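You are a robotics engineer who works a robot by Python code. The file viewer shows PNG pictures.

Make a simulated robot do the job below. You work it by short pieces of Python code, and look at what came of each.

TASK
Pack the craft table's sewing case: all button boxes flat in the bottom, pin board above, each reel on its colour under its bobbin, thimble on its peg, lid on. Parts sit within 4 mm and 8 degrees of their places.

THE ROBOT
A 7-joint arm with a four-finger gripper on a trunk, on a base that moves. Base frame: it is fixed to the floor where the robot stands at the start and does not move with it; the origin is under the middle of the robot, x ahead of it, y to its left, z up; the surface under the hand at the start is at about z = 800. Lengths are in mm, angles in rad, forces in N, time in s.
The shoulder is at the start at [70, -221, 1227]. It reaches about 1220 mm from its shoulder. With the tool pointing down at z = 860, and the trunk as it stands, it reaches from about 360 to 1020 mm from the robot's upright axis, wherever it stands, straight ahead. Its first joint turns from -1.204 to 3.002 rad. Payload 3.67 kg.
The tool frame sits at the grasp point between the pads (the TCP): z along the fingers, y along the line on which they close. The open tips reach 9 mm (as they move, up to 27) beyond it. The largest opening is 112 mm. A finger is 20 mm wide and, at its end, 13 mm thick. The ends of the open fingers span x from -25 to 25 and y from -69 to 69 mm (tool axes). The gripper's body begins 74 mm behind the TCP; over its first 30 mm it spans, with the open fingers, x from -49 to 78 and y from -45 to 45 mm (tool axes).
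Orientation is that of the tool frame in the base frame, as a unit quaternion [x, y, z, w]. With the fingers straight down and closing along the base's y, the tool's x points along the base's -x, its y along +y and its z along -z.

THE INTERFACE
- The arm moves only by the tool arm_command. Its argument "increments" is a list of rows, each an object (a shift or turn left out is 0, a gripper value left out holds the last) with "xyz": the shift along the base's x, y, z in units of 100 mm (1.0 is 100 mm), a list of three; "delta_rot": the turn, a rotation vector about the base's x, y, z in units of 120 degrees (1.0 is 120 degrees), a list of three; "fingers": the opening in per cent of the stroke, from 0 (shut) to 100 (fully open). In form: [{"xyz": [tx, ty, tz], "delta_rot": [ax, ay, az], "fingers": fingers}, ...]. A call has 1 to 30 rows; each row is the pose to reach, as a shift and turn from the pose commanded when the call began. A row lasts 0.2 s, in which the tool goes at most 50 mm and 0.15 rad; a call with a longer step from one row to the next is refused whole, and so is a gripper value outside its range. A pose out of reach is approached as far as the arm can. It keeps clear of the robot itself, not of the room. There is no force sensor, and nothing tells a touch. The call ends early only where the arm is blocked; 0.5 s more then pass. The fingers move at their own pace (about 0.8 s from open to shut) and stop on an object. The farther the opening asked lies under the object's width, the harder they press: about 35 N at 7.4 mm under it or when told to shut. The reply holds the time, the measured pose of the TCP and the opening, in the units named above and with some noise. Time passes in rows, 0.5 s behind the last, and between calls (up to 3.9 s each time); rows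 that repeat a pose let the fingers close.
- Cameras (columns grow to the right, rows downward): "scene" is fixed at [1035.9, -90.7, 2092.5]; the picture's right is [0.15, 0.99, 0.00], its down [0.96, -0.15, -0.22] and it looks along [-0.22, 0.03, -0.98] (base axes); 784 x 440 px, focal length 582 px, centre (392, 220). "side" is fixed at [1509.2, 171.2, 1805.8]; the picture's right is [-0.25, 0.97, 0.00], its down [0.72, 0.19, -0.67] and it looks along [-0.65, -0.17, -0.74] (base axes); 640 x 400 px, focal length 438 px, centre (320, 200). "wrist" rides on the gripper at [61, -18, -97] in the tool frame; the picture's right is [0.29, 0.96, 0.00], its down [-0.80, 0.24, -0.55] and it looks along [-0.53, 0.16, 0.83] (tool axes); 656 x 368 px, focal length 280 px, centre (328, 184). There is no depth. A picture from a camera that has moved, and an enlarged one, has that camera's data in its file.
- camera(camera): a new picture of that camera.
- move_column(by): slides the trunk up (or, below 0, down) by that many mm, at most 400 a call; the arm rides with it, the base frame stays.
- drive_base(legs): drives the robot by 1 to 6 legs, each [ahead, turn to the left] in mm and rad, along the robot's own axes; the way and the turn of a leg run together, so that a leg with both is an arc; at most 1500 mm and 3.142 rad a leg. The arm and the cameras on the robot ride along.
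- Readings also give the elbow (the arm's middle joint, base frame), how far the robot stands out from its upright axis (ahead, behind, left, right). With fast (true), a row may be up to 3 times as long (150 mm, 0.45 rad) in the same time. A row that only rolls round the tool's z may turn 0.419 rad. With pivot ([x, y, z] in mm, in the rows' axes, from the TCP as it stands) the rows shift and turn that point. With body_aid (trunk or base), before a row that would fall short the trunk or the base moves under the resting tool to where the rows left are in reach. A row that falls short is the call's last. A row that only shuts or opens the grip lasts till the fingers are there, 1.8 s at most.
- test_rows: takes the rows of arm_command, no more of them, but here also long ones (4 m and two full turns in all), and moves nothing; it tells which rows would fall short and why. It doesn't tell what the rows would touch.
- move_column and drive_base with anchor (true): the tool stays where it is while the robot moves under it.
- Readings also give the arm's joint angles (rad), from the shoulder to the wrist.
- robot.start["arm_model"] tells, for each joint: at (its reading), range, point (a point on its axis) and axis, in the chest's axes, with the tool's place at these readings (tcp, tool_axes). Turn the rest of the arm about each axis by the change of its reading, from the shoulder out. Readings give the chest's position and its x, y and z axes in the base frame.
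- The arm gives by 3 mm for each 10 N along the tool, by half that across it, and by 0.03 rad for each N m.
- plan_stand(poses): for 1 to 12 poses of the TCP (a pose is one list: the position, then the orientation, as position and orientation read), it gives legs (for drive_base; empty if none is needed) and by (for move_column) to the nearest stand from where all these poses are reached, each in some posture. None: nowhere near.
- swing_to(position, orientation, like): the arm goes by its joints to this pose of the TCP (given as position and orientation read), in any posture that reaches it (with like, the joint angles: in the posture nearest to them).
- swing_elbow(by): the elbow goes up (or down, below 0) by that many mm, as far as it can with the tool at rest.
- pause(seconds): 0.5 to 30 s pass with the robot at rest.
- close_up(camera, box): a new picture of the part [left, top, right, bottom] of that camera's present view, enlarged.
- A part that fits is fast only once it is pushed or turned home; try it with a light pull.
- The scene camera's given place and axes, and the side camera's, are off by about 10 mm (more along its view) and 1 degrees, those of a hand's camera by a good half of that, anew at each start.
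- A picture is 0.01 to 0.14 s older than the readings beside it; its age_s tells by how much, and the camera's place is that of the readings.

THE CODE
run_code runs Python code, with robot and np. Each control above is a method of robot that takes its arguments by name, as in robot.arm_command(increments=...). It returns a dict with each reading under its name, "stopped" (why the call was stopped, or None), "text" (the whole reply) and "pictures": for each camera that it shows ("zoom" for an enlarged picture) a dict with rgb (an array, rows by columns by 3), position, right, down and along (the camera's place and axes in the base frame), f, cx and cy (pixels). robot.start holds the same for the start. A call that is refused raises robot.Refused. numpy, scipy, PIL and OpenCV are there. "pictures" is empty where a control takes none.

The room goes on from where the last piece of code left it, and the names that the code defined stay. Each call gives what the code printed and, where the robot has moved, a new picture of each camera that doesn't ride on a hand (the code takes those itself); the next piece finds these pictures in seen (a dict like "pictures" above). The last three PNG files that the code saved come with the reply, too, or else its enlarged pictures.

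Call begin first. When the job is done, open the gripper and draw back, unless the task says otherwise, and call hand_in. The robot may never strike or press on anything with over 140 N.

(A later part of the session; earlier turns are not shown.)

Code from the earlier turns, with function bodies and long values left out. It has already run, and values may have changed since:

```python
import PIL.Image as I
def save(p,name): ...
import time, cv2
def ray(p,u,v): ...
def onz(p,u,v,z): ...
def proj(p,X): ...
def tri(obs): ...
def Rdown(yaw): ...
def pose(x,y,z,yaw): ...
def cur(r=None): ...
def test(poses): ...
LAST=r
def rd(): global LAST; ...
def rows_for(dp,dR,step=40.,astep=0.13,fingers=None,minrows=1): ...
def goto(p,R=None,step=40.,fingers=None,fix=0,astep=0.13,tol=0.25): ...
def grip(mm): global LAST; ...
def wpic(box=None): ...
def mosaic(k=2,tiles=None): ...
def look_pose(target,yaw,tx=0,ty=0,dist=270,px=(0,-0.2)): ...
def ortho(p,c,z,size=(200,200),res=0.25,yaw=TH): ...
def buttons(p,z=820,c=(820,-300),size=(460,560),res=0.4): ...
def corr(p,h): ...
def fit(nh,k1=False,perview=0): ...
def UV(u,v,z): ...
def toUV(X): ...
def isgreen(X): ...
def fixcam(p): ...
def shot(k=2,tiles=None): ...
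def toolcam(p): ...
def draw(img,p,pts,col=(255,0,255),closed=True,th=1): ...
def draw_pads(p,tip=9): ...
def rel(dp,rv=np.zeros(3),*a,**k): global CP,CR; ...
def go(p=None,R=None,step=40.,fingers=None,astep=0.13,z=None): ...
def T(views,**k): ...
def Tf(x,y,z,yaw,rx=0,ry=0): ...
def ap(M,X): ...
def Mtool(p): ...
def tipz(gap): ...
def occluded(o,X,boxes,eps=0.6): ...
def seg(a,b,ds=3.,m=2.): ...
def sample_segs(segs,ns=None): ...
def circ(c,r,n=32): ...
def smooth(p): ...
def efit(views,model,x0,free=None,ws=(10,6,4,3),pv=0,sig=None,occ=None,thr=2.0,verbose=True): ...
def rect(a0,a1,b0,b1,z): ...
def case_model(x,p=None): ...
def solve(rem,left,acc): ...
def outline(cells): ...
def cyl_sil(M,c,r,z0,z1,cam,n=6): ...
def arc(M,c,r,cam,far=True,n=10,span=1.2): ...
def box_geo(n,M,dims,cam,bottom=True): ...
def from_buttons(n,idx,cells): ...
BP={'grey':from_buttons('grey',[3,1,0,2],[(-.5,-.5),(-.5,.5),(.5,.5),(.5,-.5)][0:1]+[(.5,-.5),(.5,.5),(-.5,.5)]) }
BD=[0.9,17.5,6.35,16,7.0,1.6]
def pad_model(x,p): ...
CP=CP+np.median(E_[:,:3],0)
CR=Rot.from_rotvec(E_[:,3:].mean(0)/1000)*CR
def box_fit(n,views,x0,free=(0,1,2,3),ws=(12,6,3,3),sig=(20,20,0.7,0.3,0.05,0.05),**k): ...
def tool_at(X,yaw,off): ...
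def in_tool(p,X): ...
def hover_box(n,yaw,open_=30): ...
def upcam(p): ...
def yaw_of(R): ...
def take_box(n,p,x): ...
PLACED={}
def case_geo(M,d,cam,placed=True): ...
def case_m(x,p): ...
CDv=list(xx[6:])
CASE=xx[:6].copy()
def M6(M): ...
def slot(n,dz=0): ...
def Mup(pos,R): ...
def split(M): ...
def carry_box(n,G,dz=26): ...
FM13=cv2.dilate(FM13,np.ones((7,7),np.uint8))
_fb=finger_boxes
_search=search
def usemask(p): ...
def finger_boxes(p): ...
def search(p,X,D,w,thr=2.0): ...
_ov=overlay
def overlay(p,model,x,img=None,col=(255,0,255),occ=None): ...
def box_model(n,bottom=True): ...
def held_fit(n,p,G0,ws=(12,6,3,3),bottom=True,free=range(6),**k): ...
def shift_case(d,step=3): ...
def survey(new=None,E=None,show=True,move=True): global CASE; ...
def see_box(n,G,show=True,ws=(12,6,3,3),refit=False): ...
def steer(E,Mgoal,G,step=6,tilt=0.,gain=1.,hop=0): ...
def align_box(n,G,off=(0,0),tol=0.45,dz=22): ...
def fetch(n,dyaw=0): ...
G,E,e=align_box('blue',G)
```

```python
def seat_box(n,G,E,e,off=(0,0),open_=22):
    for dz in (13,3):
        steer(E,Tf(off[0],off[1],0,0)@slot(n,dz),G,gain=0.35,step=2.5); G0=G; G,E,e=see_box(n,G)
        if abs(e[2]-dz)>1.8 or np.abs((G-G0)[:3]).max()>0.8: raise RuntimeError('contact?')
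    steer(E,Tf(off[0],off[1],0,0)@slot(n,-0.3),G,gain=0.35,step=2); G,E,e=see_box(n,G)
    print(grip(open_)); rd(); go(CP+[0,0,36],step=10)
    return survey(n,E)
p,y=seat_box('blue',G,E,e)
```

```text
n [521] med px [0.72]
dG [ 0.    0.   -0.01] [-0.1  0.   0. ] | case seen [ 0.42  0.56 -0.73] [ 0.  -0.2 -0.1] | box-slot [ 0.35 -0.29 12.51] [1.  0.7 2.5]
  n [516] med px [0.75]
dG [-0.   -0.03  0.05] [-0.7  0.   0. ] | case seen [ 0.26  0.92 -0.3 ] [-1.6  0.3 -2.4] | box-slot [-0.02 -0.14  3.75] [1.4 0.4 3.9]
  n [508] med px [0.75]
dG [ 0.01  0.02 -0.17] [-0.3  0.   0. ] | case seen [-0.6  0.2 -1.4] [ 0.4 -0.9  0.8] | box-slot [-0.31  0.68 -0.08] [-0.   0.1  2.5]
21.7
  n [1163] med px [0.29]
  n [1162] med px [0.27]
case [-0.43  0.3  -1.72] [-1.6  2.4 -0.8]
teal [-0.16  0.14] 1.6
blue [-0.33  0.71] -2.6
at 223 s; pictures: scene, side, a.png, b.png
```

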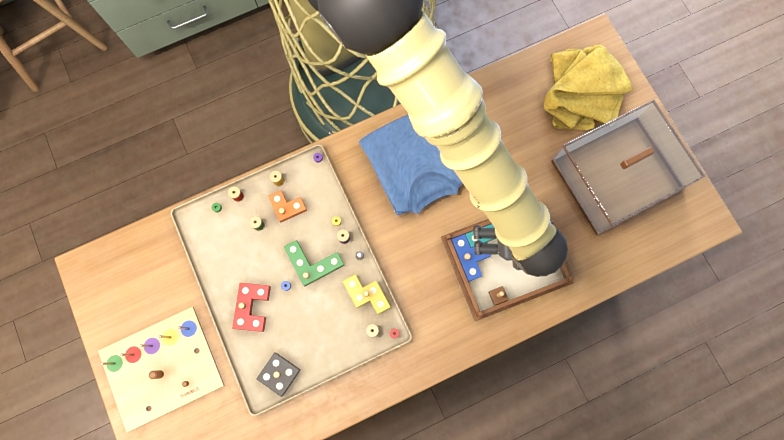

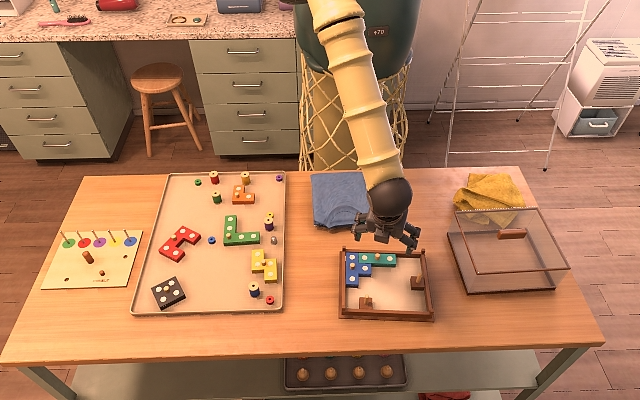

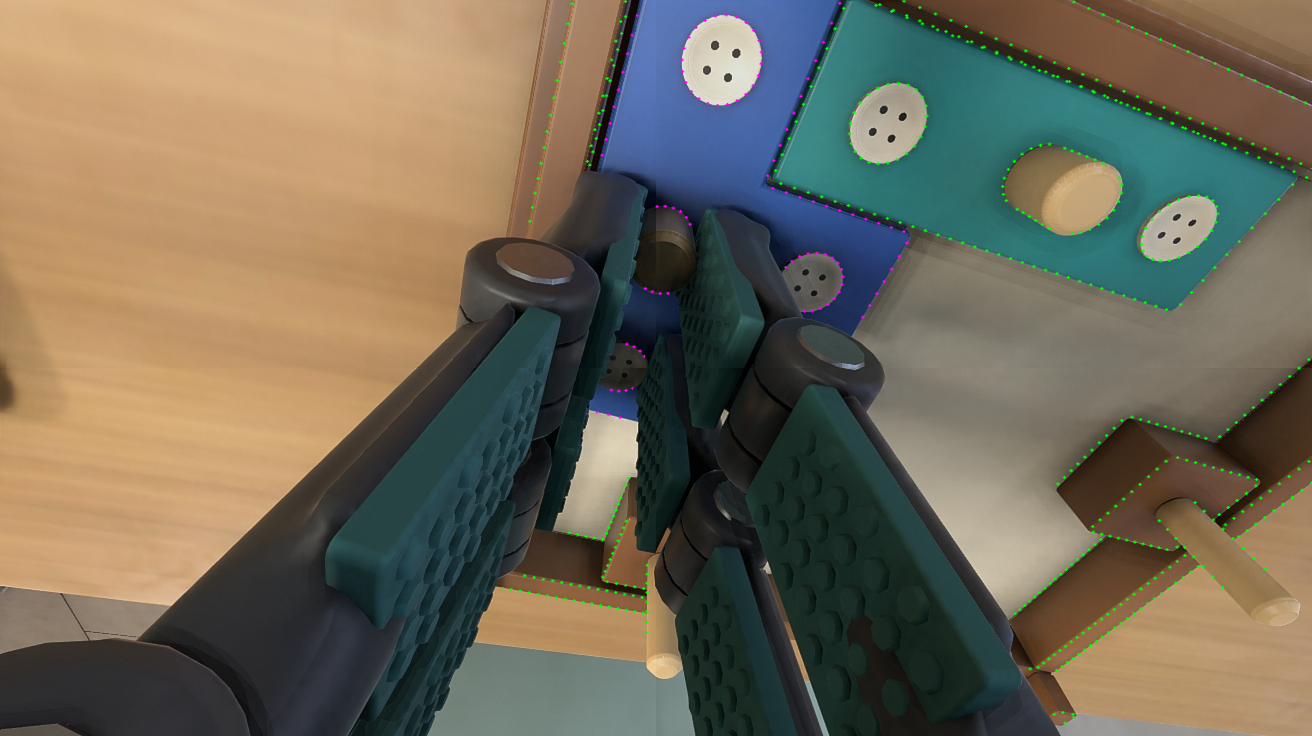

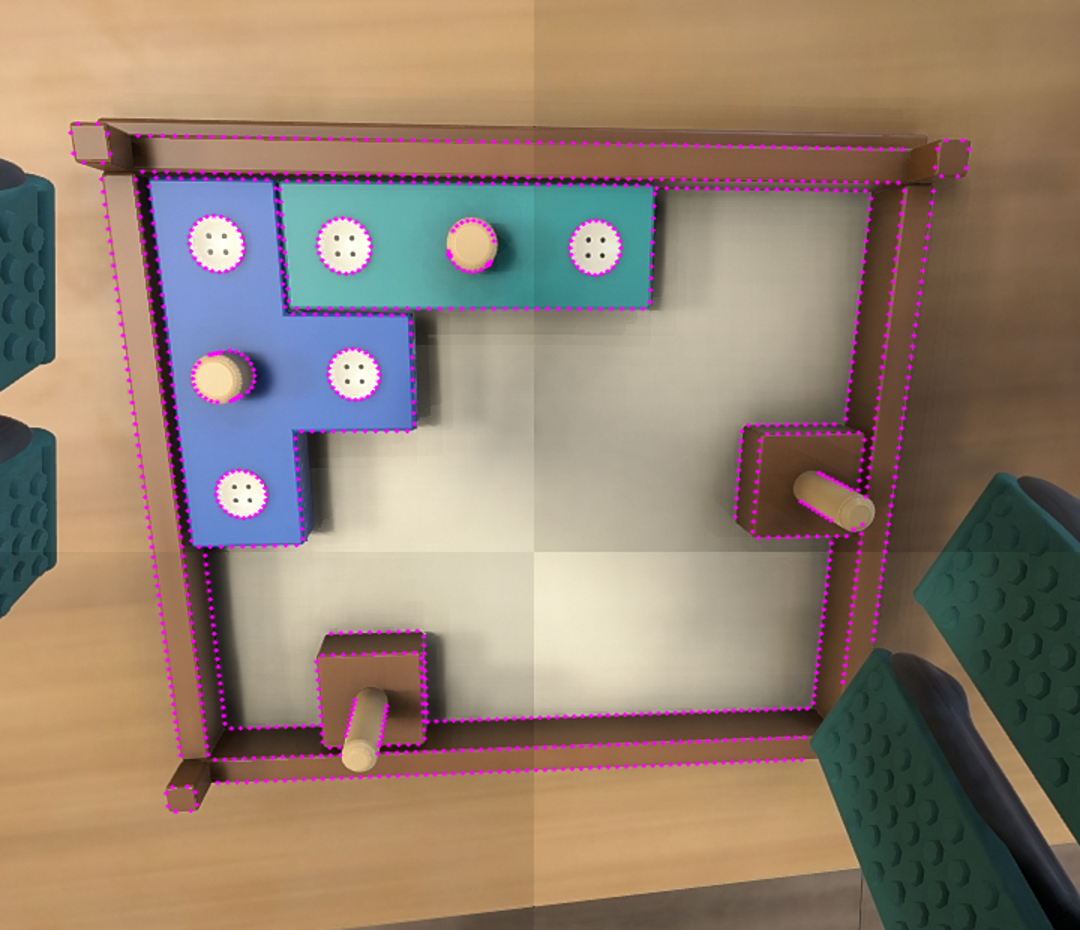

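```python
go(R=CASE[3],z=990)
a=ap(Tf(*CASE)@slot('red'),[0,0,30])
print(test([(*BP['red'][:2],990,-0.5),(*BP['red'][:2],940,-1.29),(*BP['red'][:2],850,-1.29),(*BP['red'][:2],945,-1.29),(a[0],a[1],945,-2.4),(*a,-2.4)]))
G=fetch('red',-1.047); print(LAST['joint angles']); OFF=(0.2,-0.3); G,E,e=align_box('red',G,OFF)
```

```text
every row is in reach
  n [211] med px [0.25]
red moved [-1.24 -0.07 -0.39  0.    0.    0.  ]
[-0.12 -1.23 -1.01  0.    0.    4.21]
  n [180] med px [0.32]
knob in tool [15.93  2.05 52.73] [ 1.99 -0.66 -1.14 -0.    0.    0.  ]
[-0.74 -1.49 -0.98  0.    0.    4.21]
gap 12.7
gap 12.7
[ 0.16  0.21 -1.58  1.21  1.6   4.21]
  n [146] med px [0.28]
G [-14.79  -0.22 -30.66] [1046.    -4.9   10.4] was 1044.8 12.7
tool yaw -2.4009187848724673
[ 0.17 -1.4  -0.5   3.32  3.49  2.14]
[-1.13 -0.1   0.32  3.32  3.49  2.14]
[2.005, -0.267, -0.229, 1.468, 0.553, -0.63, 2.501]
  n [307] med px [0.38]
dG [ 0.02  0.03 -0.08] [-0.6  0.   0. ] | case seen [-0.97  0.76 -0.42] [-1.8  0.3 -0.8] | box-slot [-0.57 -1.55 27.58] [2.6 1.5 3.4]
  n [311] med px [0.37]
dG [ 0.01 -0.   -0.01] [-0.2  0.   0. ] | case seen [-1.1  -0.05 -2.48] [ 2.   0.7 -1.3] | box-slot [ 0.73 -0.32 22.03] [-6.5  1.3  4.2]
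  n [311] med px [0.4]
dG [ 0. -0. -0.] [-0.3  0.   0. ] | case seen [-1.43  0.89 -0.16] [ 0.3 -0.6 -2.2] | box-slot [ 0.   -0.15 21.43] [2.1 1.9 4.2]
at 256 s; pictures: scene, side, a.png
```

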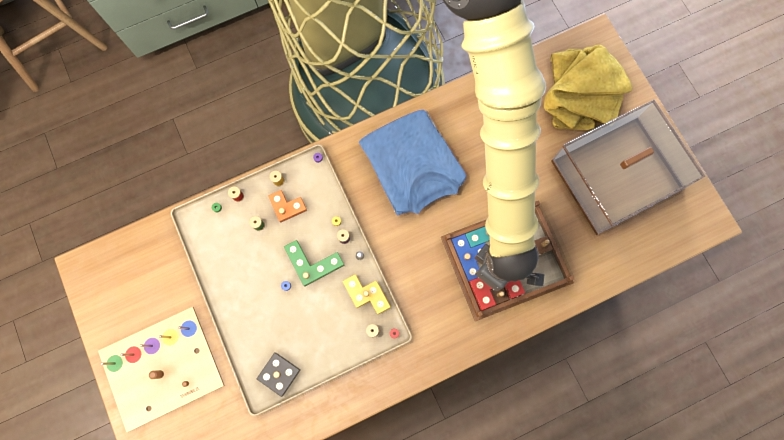

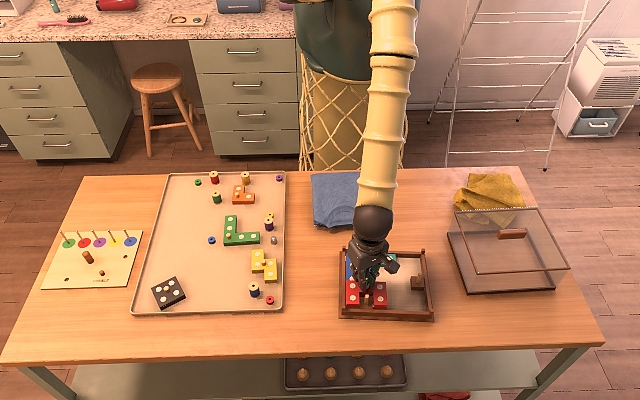

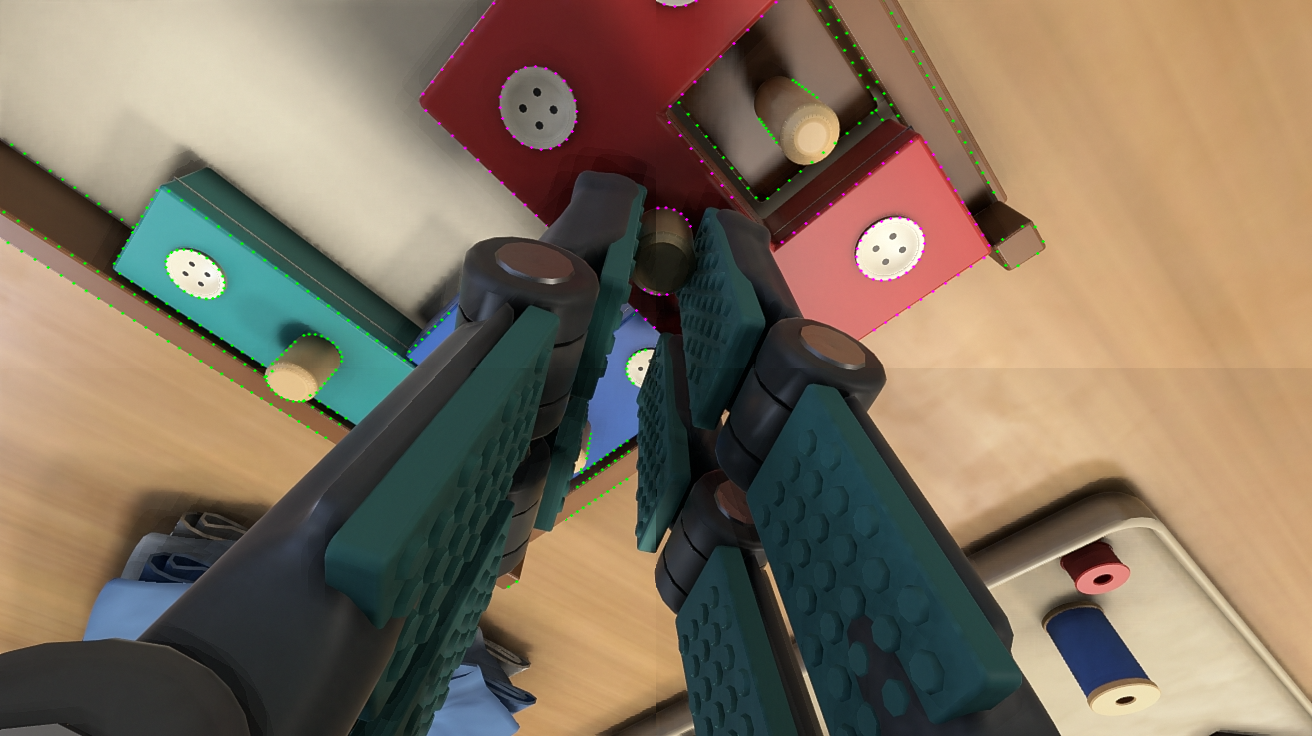

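```python
p,y=seat_box('red',G,E,e,OFF)
```

```text
n [326] med px [0.42]
dG [-0.03  0.03  0.07] [0.4 0.  0. ] | case seen [ 0.3   1.32 -1.52] [ 1.4  1.2 -0.9] | box-slot [-0.32 -0.89 12.68] [2.2 1.2 4.6]
  n [329] med px [0.63]
dG [ 0.01 -0.01 -0.06] [-0.1  0.   0. ] | case seen [-0.64  1.16 -1.47] [ 3.   2.3 -1.5] | box-slot [ 0.03 -0.72  2.86] [0.1 1.4 5.5]
  n [332] med px [0.38]
dG [-0.06 -0.03  0.1 ] [-2.2  0.   0. ] | case seen [ 0.46 -0.4   0.33] [-0.7 -0.8  2.9] | box-slot [-0.15  0.13  0.29] [ 2.1  3.1 -0.4]
21.8
  n [1365] med px [0.27]
  n [1365] med px [0.25]
case [ 0.12  0.48 -1.4 ] [ 0.4  1.6 -0. ]
teal [-0.17  0.17] 0.6
blue [-0.31  0.69] -3.1
red [-0.34  0.04] 2.4
at 273 s; pictures: scene, side, a.png, b.png
```

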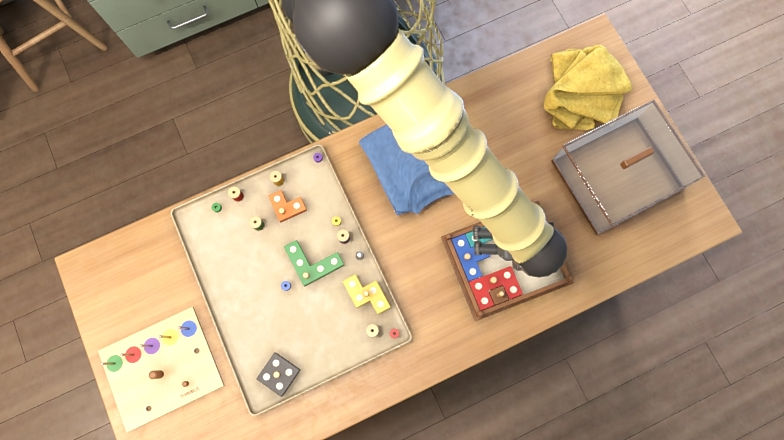

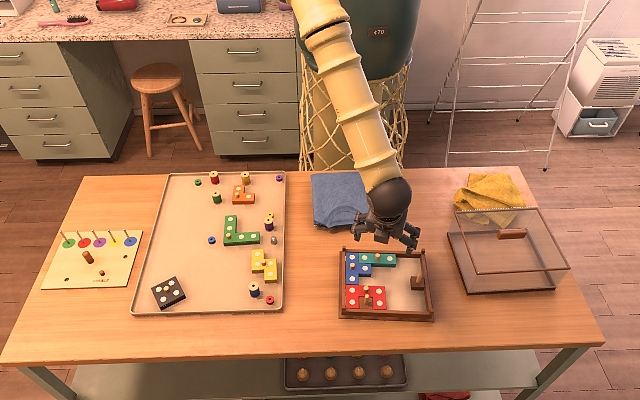

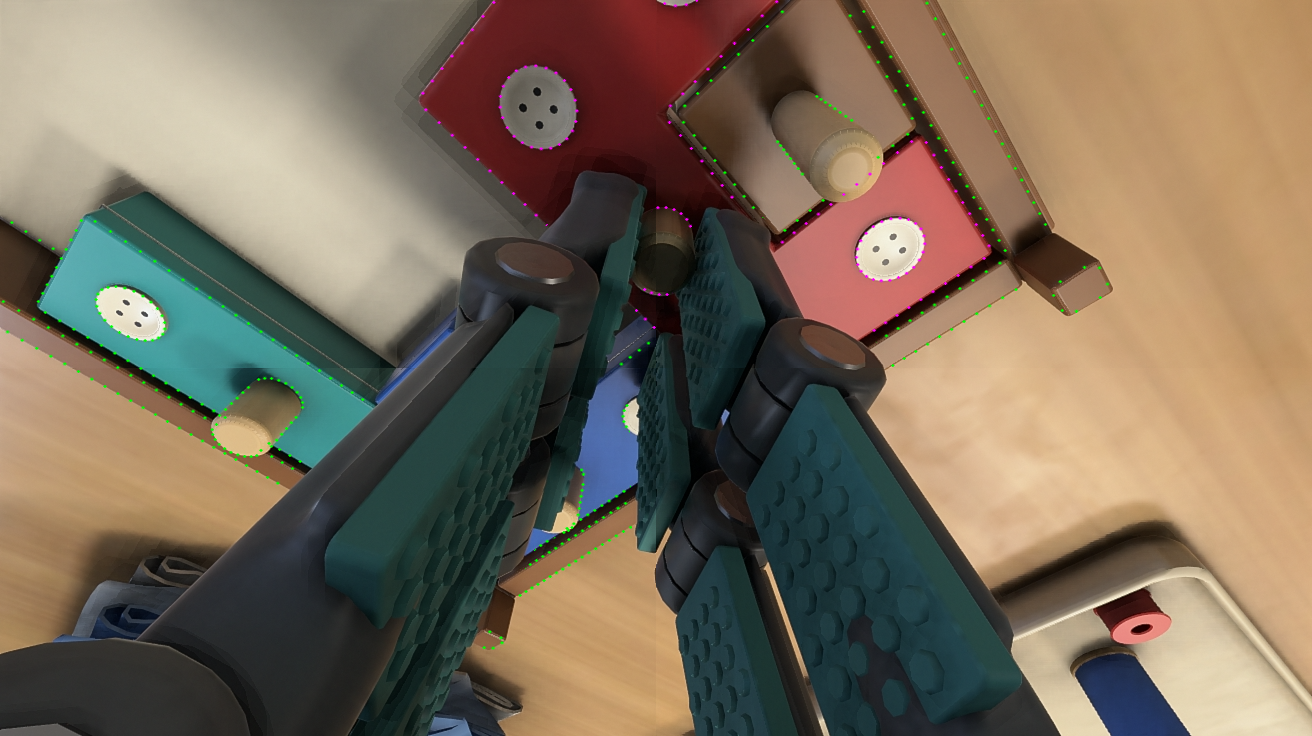

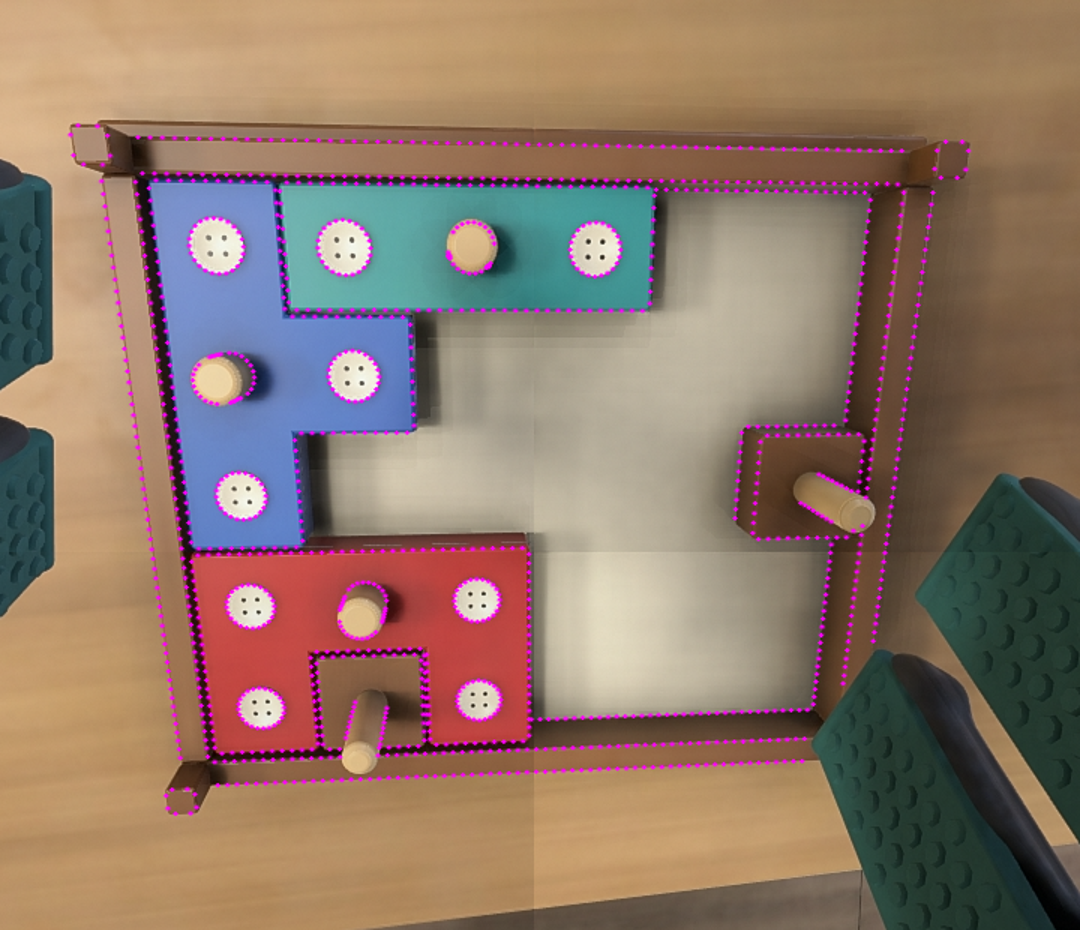

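```python
go(R=CASE[3],z=990)
G=fetch('yellow',-1.07); OFF=(-0.25,0.4); G,E,e=align_box('yellow',G,OFF,dz=21)
```

```text
n [239] med px [0.41]
yellow moved [-0.06 -0.28  0.42  0.    0.    0.  ]
[-0.54 -0.99 -1.82  0.71  1.87  7.09]
  n [205] med px [0.43]
knob in tool [15.22  1.54 53.76] [ 0.04  0.56 -0.92  0.    0.    0.  ]
[-1.09 -1.39 -0.45  0.71  1.87  7.09]
gap 13.4
gap 13.4
[ 0.21 -0.29 -1.55 -1.87  0.71 -3.68]
  n [158] med px [0.38]
G [-14.28  -0.34 -30.69] [1074.7    2.     9.2] was 1066.5 13.4
tool yaw 0.7119886102090882
[-1.4  -0.85 -1.3   0.84 -0.41  3.  ]
[ 0.    0.35  0.73  0.84 -0.41  3.  ]
  n [657] med px [0.4]
dG [ 0.   -0.03 -0.03] [-3.4  0.   0. ] | case seen [ 0.1   0.   -0.98] [-0.4 -0.9 -2.3] | box-slot [-0.66 -1.16 27.62] [-1.7  0.3  0.7]
  n [672] med px [0.38]
dG [-0.03  0.01  0.04] [0.1 0.  0. ] | case seen [ 0.46  1.25 -2.12] [-1.4  0.3 -2.1] | box-slot [-1.33  0.24 20.17] [-1.6  0.7  1.2]
  n [667] med px [0.42]
dG [ 0.04 -0.03 -0.04] [-0.8  0.   0. ] | case seen [ 0.76  0.93 -0.61] [-0.6 -0.7 -1.8] | box-slot [-0.82 -0.21 20.94] [-2.3  0.5  0.8]
  n [657] med px [0.4]
dG [-0.03  0.01  0.04] [0. 0. 0.] | case seen [-0.22  0.52 -0.85] [ 1.4  0.9 -3.9] | box-slot [-0.04  0.21 21.33] [-2.2  0.8  0.7]
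at 305 s; pictures: scene, side, a.png
```

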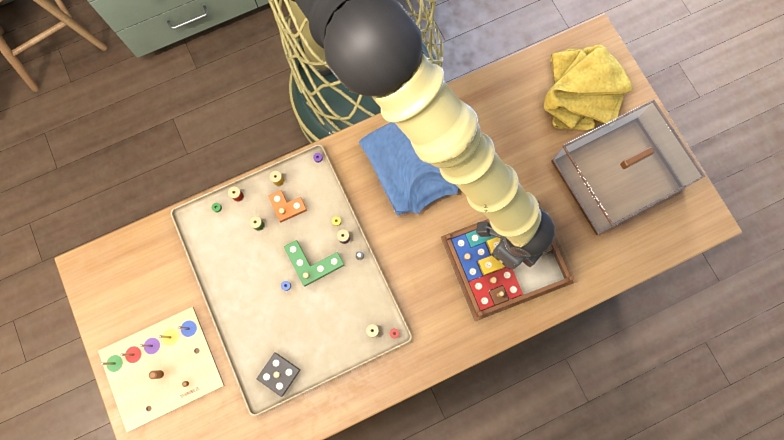

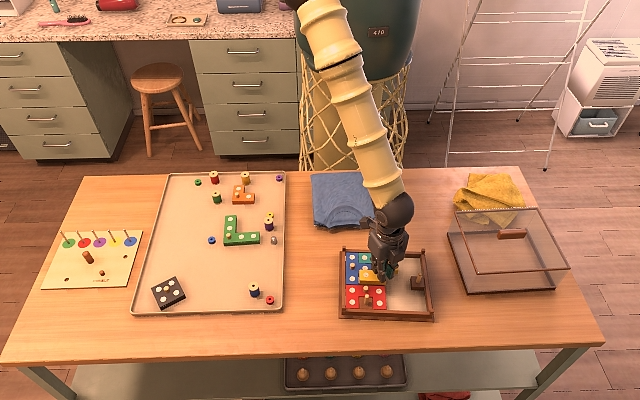

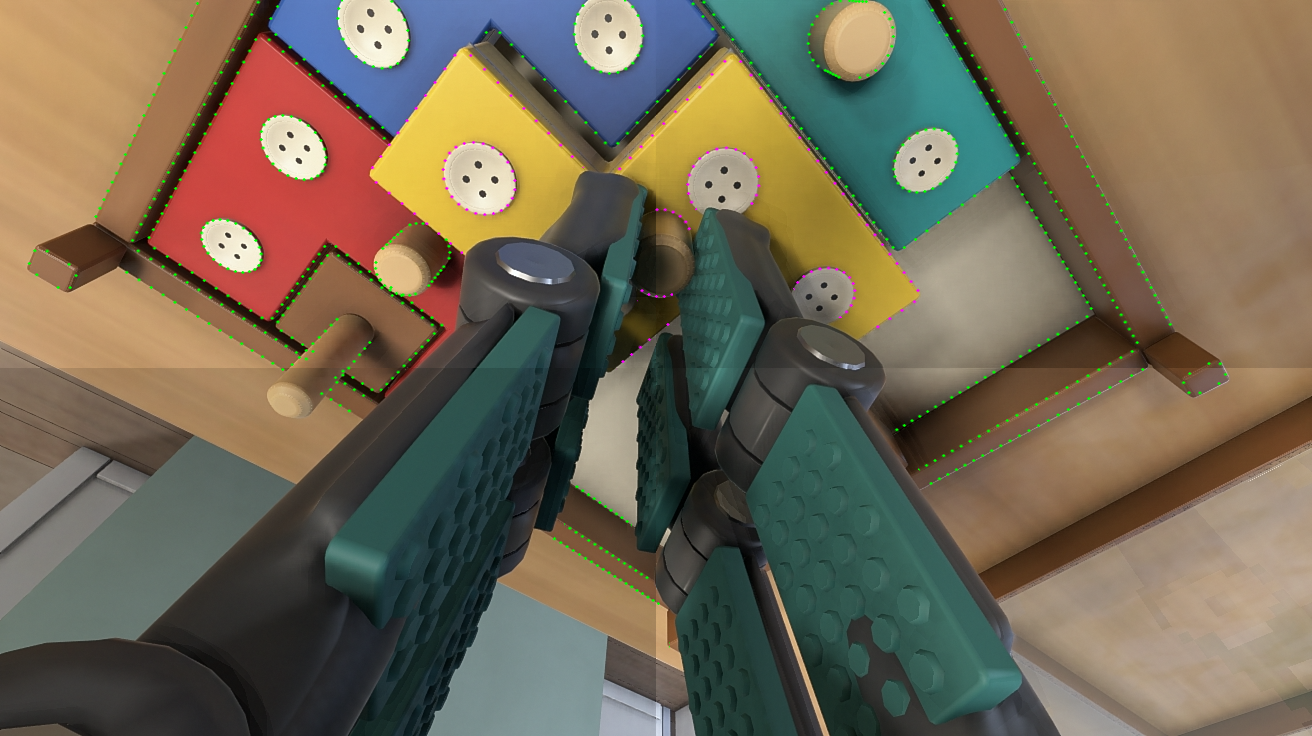

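```python
p,y=seat_box('yellow',G,E,e,OFF)
```

```text
n [661] med px [0.45]
dG [-0.03  0.    0.02] [0.1 0.  0. ] | case seen [-0.43  0.35 -2.2 ] [-1.3  0.1 -1.8] | box-slot [-0.08  0.92 14.05] [-2.1  0.5  0.6]
  n [671] med px [0.48]
dG [ 0.06 -0.02 -0.1 ] [-0.4  0.   0. ] | case seen [ 0.15  1.88 -1.19] [ 0.4  0.9 -2.3] | box-slot [0.08 0.14 1.71] [-2.6  0.6  0.7]
  n [669] med px [0.48]
dG [-0.06 -0.    0.01] [-1.3  0.   0. ] | case seen [ 0.99  0.41 -0.62] [-1.7  0.8 -0.9] | box-slot [0.07 0.45 0.18] [4.9 1.1 1.4]
22.0
  n [1602] med px [0.27]
  n [1602] med px [0.23]
case [-0.07  1.92 -1.84] [-0.5  0.6 -0.2]
teal [-0.25  0.16] 2.2
blue [-0.31  0.67] -2.9
red [-0.21  0.03] -0.1
yellow [0.16 0.64] 3.7
at 321 s; pictures: scene, side, a.png, b.png
```

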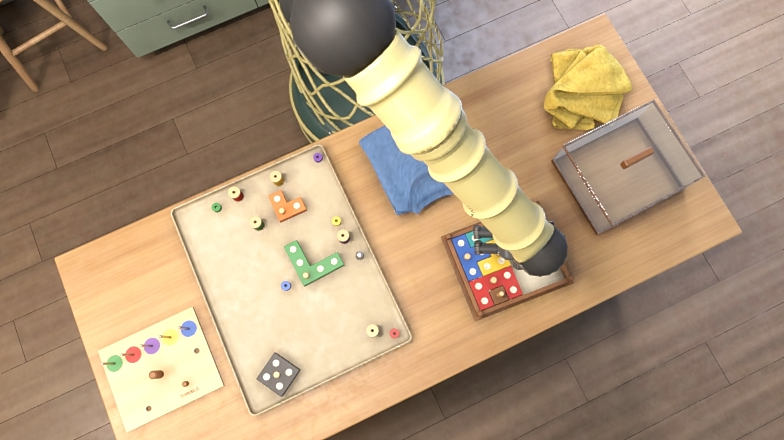

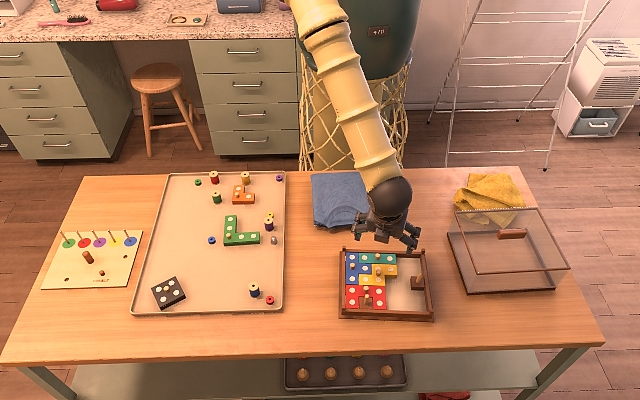

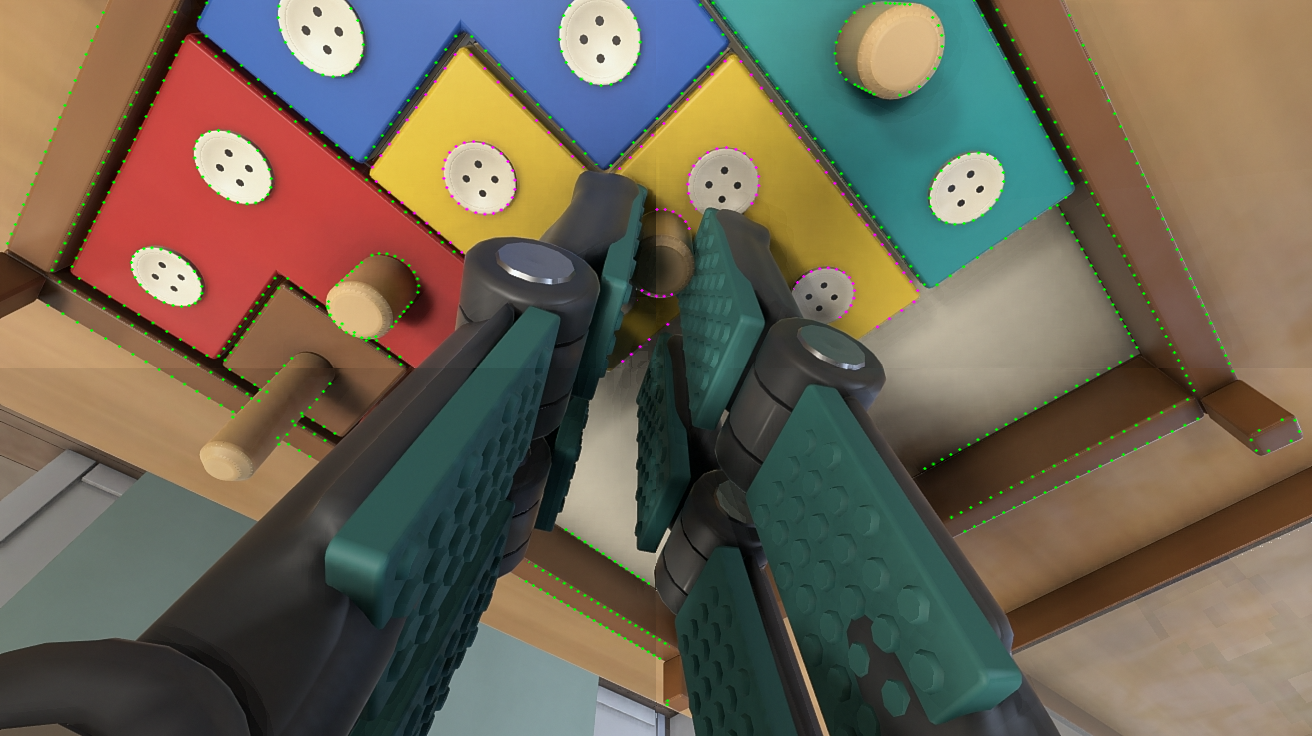

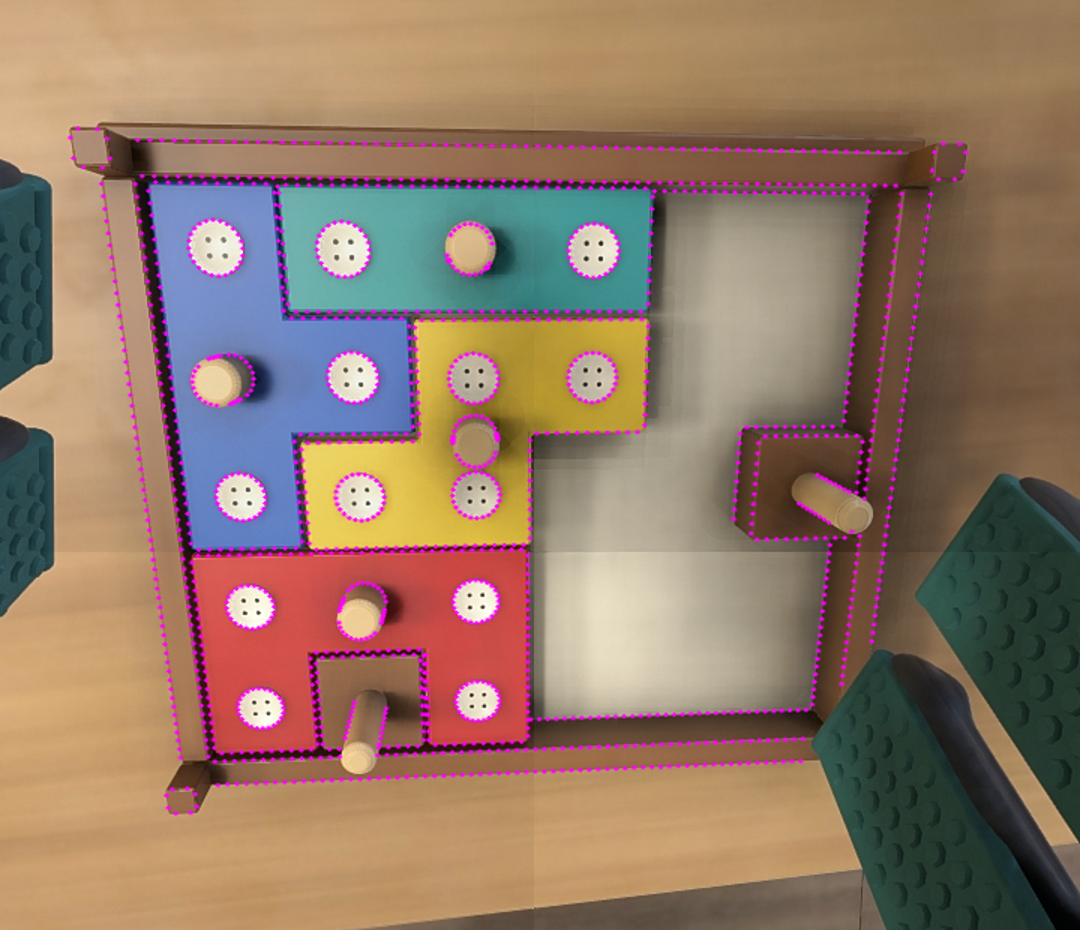

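```python
go(R=CASE[3],z=990)
G=fetch('green',-0.6); OFF=(0.2,0.35); G,E,e=align_box('green',G,OFF,dz=22.5)
```

```text
n [219] med px [0.27]
green moved [-0.11 -1.    0.79  0.    0.    0.  ]
[-0.42 -1.27 -1.39 -1.73  2.24  2.5 ]
  n [209] med px [0.42]
knob in tool [14.58  1.71 54.27] [-0.31  0.53 -0.73  0.    0.    0.  ]
[-0.15 -0.23 -1.42 -1.73  2.24  2.5 ]
gap 12.7
gap 12.7
[ 0.15 -0.93 -2.02 -1.73  2.24  2.5 ]
  n [177] med px [0.23]
G [-15.56  -0.34 -29.74] [596.   -4.9   5.5] was 597.2 12.7
tool yaw -0.38019924534495875
[ 0.73 -0.98 -1.7   0.68  2.27 -2.03]
[-1.07  0.92 -0.79  0.68  2.27 -2.03]
  n [408] med px [0.27]
dG [ 0.01  0.   -0.06] [0.4 0.  0. ] | case seen [ 0.81  0.62 -2.14] [-1.6  2.3  0.5] | box-slot [-1.14  0.07 27.46] [-0.3  1.1 -0.2]
  n [394] med px [0.28]
dG [-0.01  0.    0.06] [0.3 0.  0. ] | case seen [ 0.67  0.85 -0.67] [-2.1  1.5 -0.7] | box-slot [ 0.64 -0.51 21.73] [0.  1.1 0.2]
  n [418] med px [0.27]
dG [-0.   -0.01  0.01] [-0.2  0.   0. ] | case seen [ 1.43  0.87 -0.31] [-1.7  0.5  0.3] | box-slot [-0.46  0.23 22.82] [-0.4  1.1  0.3]
  n [399] med px [0.29]
dG [-0.    0.    0.01] [0.1 0.  0. ] | case seen [0.66 1.11 0.19] [-1.1 -0.1  1.1] | box-slot [ 0.13  0.69 22.47] [-0.1  1.1  0.1]
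at 355 s; pictures: scene, side, a.png
```

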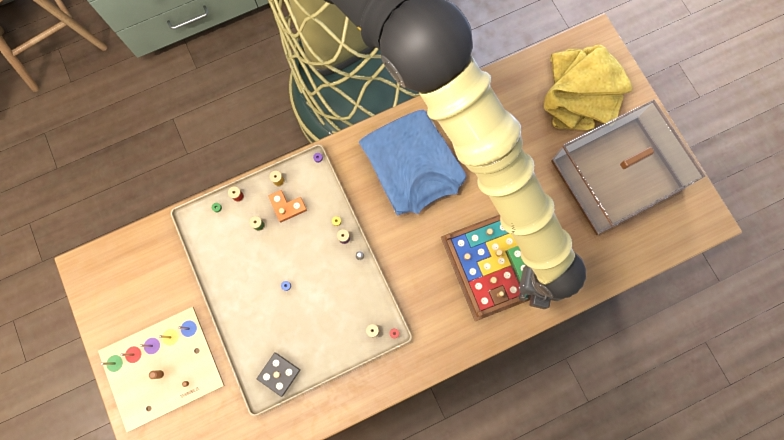

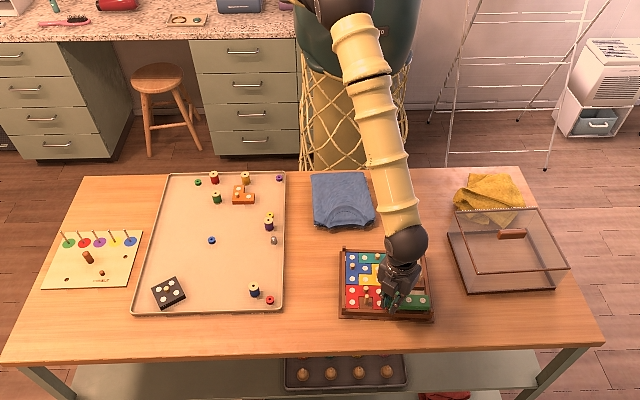

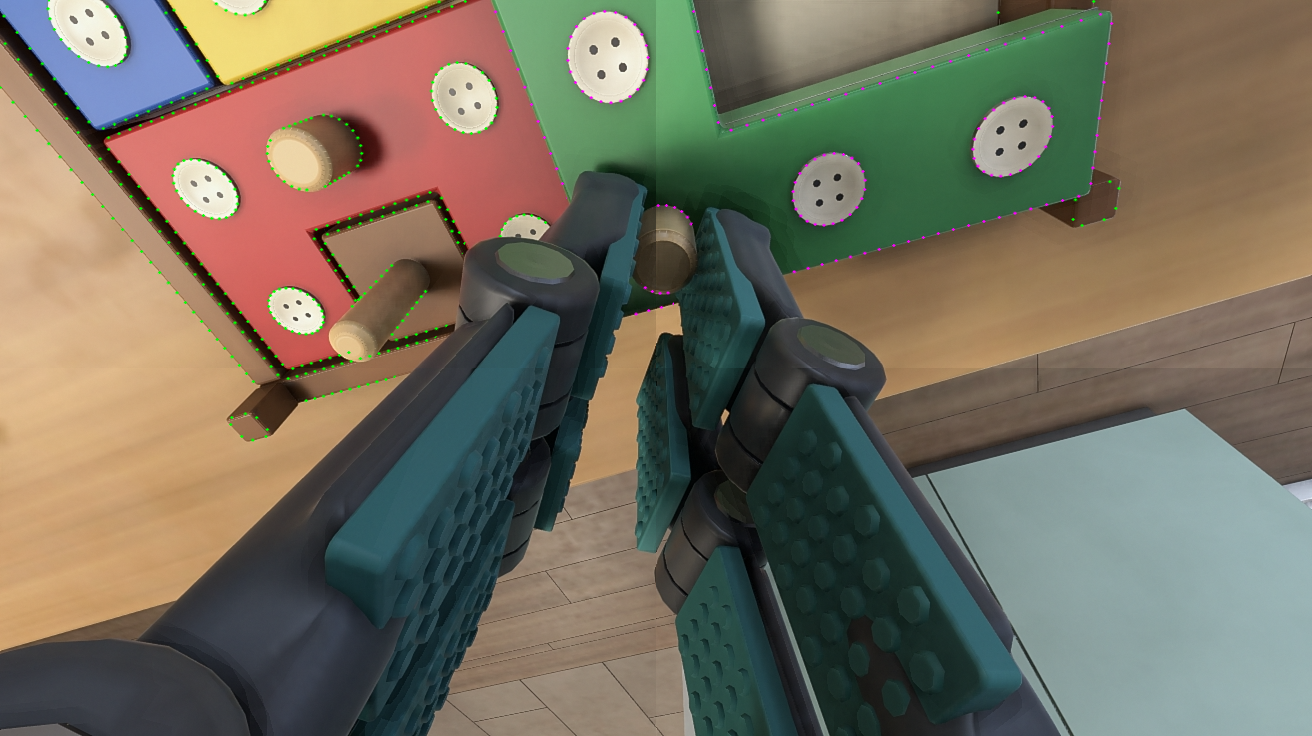

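```python
def seat_box(n,G,E,e,off=(0,0),open_=22,end=-0.2):
    for dz in (13,3):
        steer(E,Tf(off[0],off[1],0,0)@slot(n,dz),G,gain=0.35,step=2.5); G0=G; G,E,e=see_box(n,G)
        if abs(e[2]-dz)>2.2 or np.abs((G-G0)[:3]).max()>0.8: raise RuntimeError('contact?')
    steer(E,Tf(off[0],off[1],0,0)@slot(n,end),G,gain=0.35,step=2); G,E,e=see_box(n,G)
    print(grip(open_)); rd(); go(CP+[0,0,36],step=10)
    return survey(n,E)
p,y=seat_box('green',G,E,e,OFF,end=0.4)
```

```text
n [416] med px [0.27]
dG [ 0.02 -0.03  0.14] [-1.5  0.   0. ] | case seen [ 0.69 -0.73 -1.53] [ 0.5 -1.7 -2.3] | box-slot [ 0.6   0.19 12.99] [-2.5  2.2  0.8]
  n [427] med px [0.34]
dG [ 0.   -0.01  0.04] [0.6 0.  0. ] | case seen [ 0.17 -0.02 -0.72] [-0.2 -1.5 -1.5] | box-slot [0.91 0.32 3.23] [-1.5  2.6  0.6]
  n [428] med px [0.44]
dG [-0.    0.02 -0.05] [-0.1  0.   0. ] | case seen [-0.58  0.16 -2.74] [ 0.6 -0.9 -2.1] | box-slot [0.01 0.39 0.95] [-2.4  2.5  1. ]
22.1
  n [1813] med px [0.24]
  n [1811] med px [0.21]
case [-0.87 -0.26 -0.86] [-0.2  1.6  2.6]
teal [-0.19  0.15] 2.0
blue [-0.35  0.68] -2.9
red [-0.19 -0.02] 0.1
yellow [0.15 0.62] 3.3
green [0.21 0.39] -1.4
at 369 s; pictures: scene, side, a.png, b.png
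```

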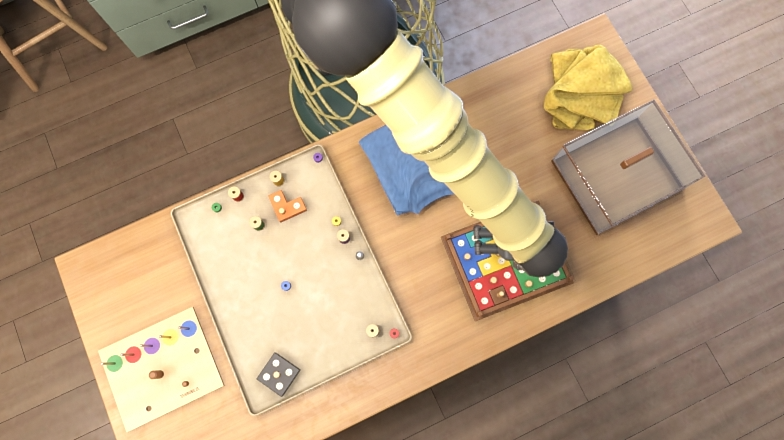

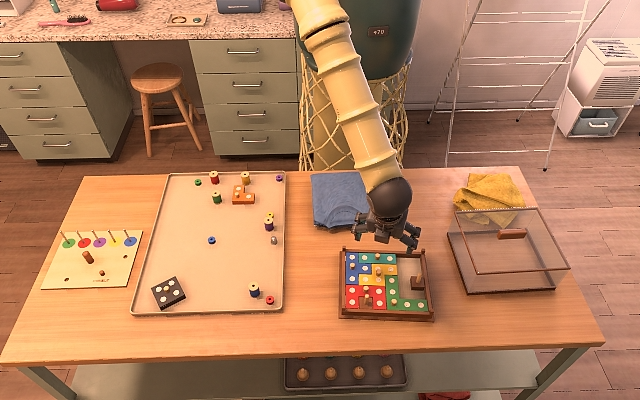

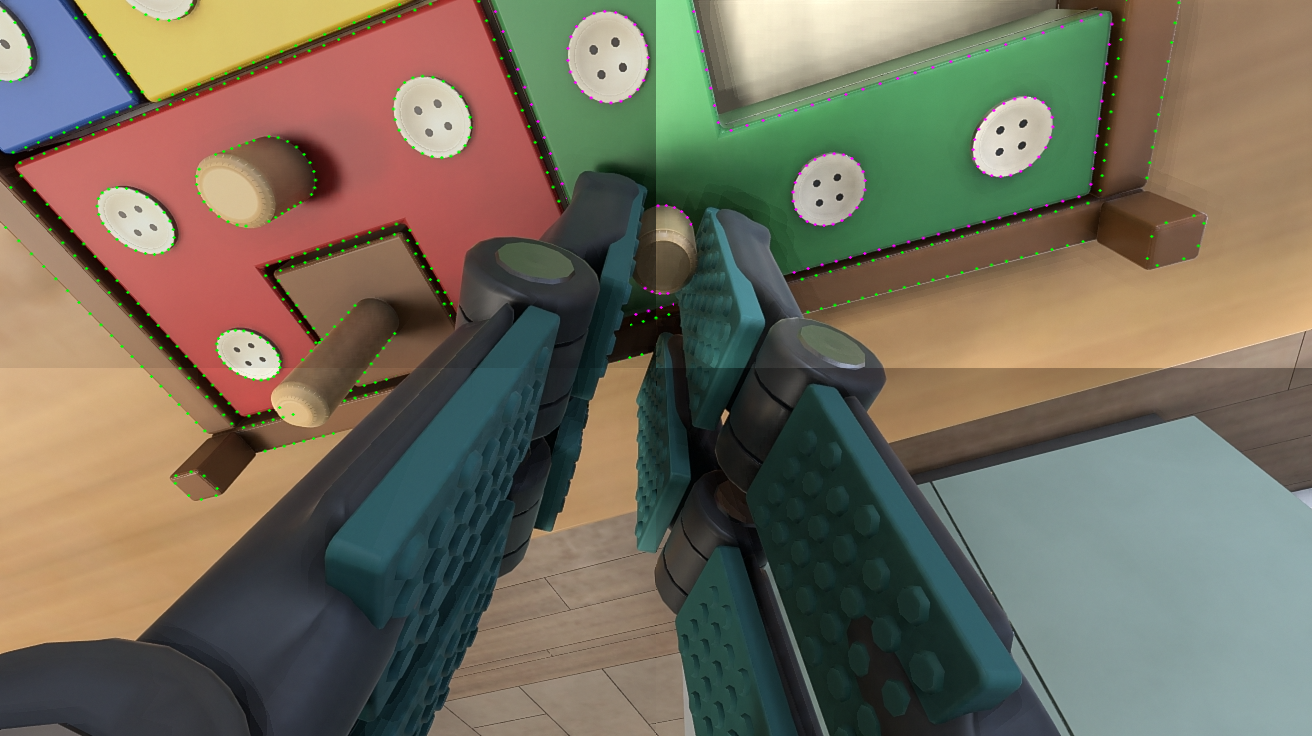

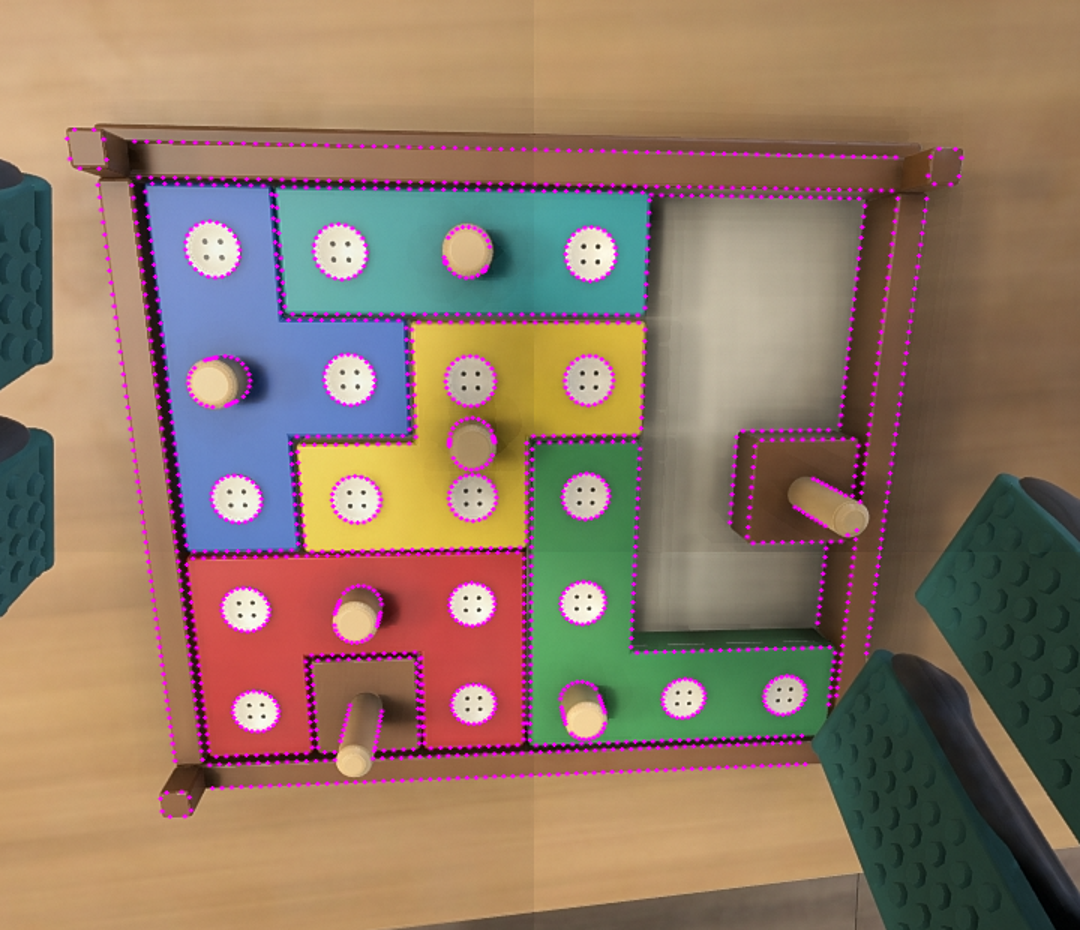

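```python
go(R=CASE[3],z=990)
GO=np.array([15,0,31.0])
G=fetch('orange',0.785); OFF=(0.25,0.15); G,E,e=align_box('orange',G,OFF,dz=22.5)
```

```text
n [185] med px [0.22]
orange moved [-0.28  0.57 -0.04  0.    0.    0.  ]
[-0.57 -0.08 -0.66  1.02 -1.72  1.39]
  n [145] med px [0.28]
knob in tool [14.62 -1.25 54.2 ] [ 0.54 -0.13 -0.23 -0.    0.    0.  ]
[-0.45 -0.42 -0.46  1.02 -1.72  1.39]
gap 13.3
gap 13.3
[ 0.15 -1.92 -1.26  1.02 -1.72  1.39]
  n [92] med px [0.25]
G [-13.91  -0.31 -30.22] [-783.1   -7.8    8.8] was -785.3 13.3
tool yaw 0.9989180212610594
[-0.43 -1.76 -1.3   5.3   0.64 -1.83]
[-0.63 -1.56 -0.31  5.3   0.64 -1.83]
  n [367] med px [0.36]
dG [ 0.13  0.17 -0.05] [6.1 0.  0. ] | case seen [0.96 1.17 0.84] [-1.5 -1.5  2.3] | box-slot [-1.62 -1.33 26.99] [7.6 5.7 0.1]
  n [353] med px [0.32]
dG [-0.02 -0.03  0.06] [-0.  0.  0.] | case seen [ 0.47 -0.   -0.43] [ 0.5 -1.5  1.2] | box-slot [-0.12  0.68 22.89] [-1.3 -2.2  2.9]
  n [351] med px [0.34]
dG [-0.01 -0.01  0.02] [-0.1  0.   0. ] | case seen [ 0.3  -0.09 -0.39] [-1.5 -1.4  1.7] | box-slot [ 0.72  0.04 22.09] [-1.4 -1.9  2.9]
  n [355] med px [0.34]
dG [ 0.02  0.02 -0.02] [0.5 0.  0. ] | case seen [ 0.7  -0.03 -0.07] [-1.3 -1.6 -0.7] | box-slot [-0.18 -0.2  21.94] [-0.7 -1.5  2.9]
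at 403 s; pictures: scene, side, a.png
```

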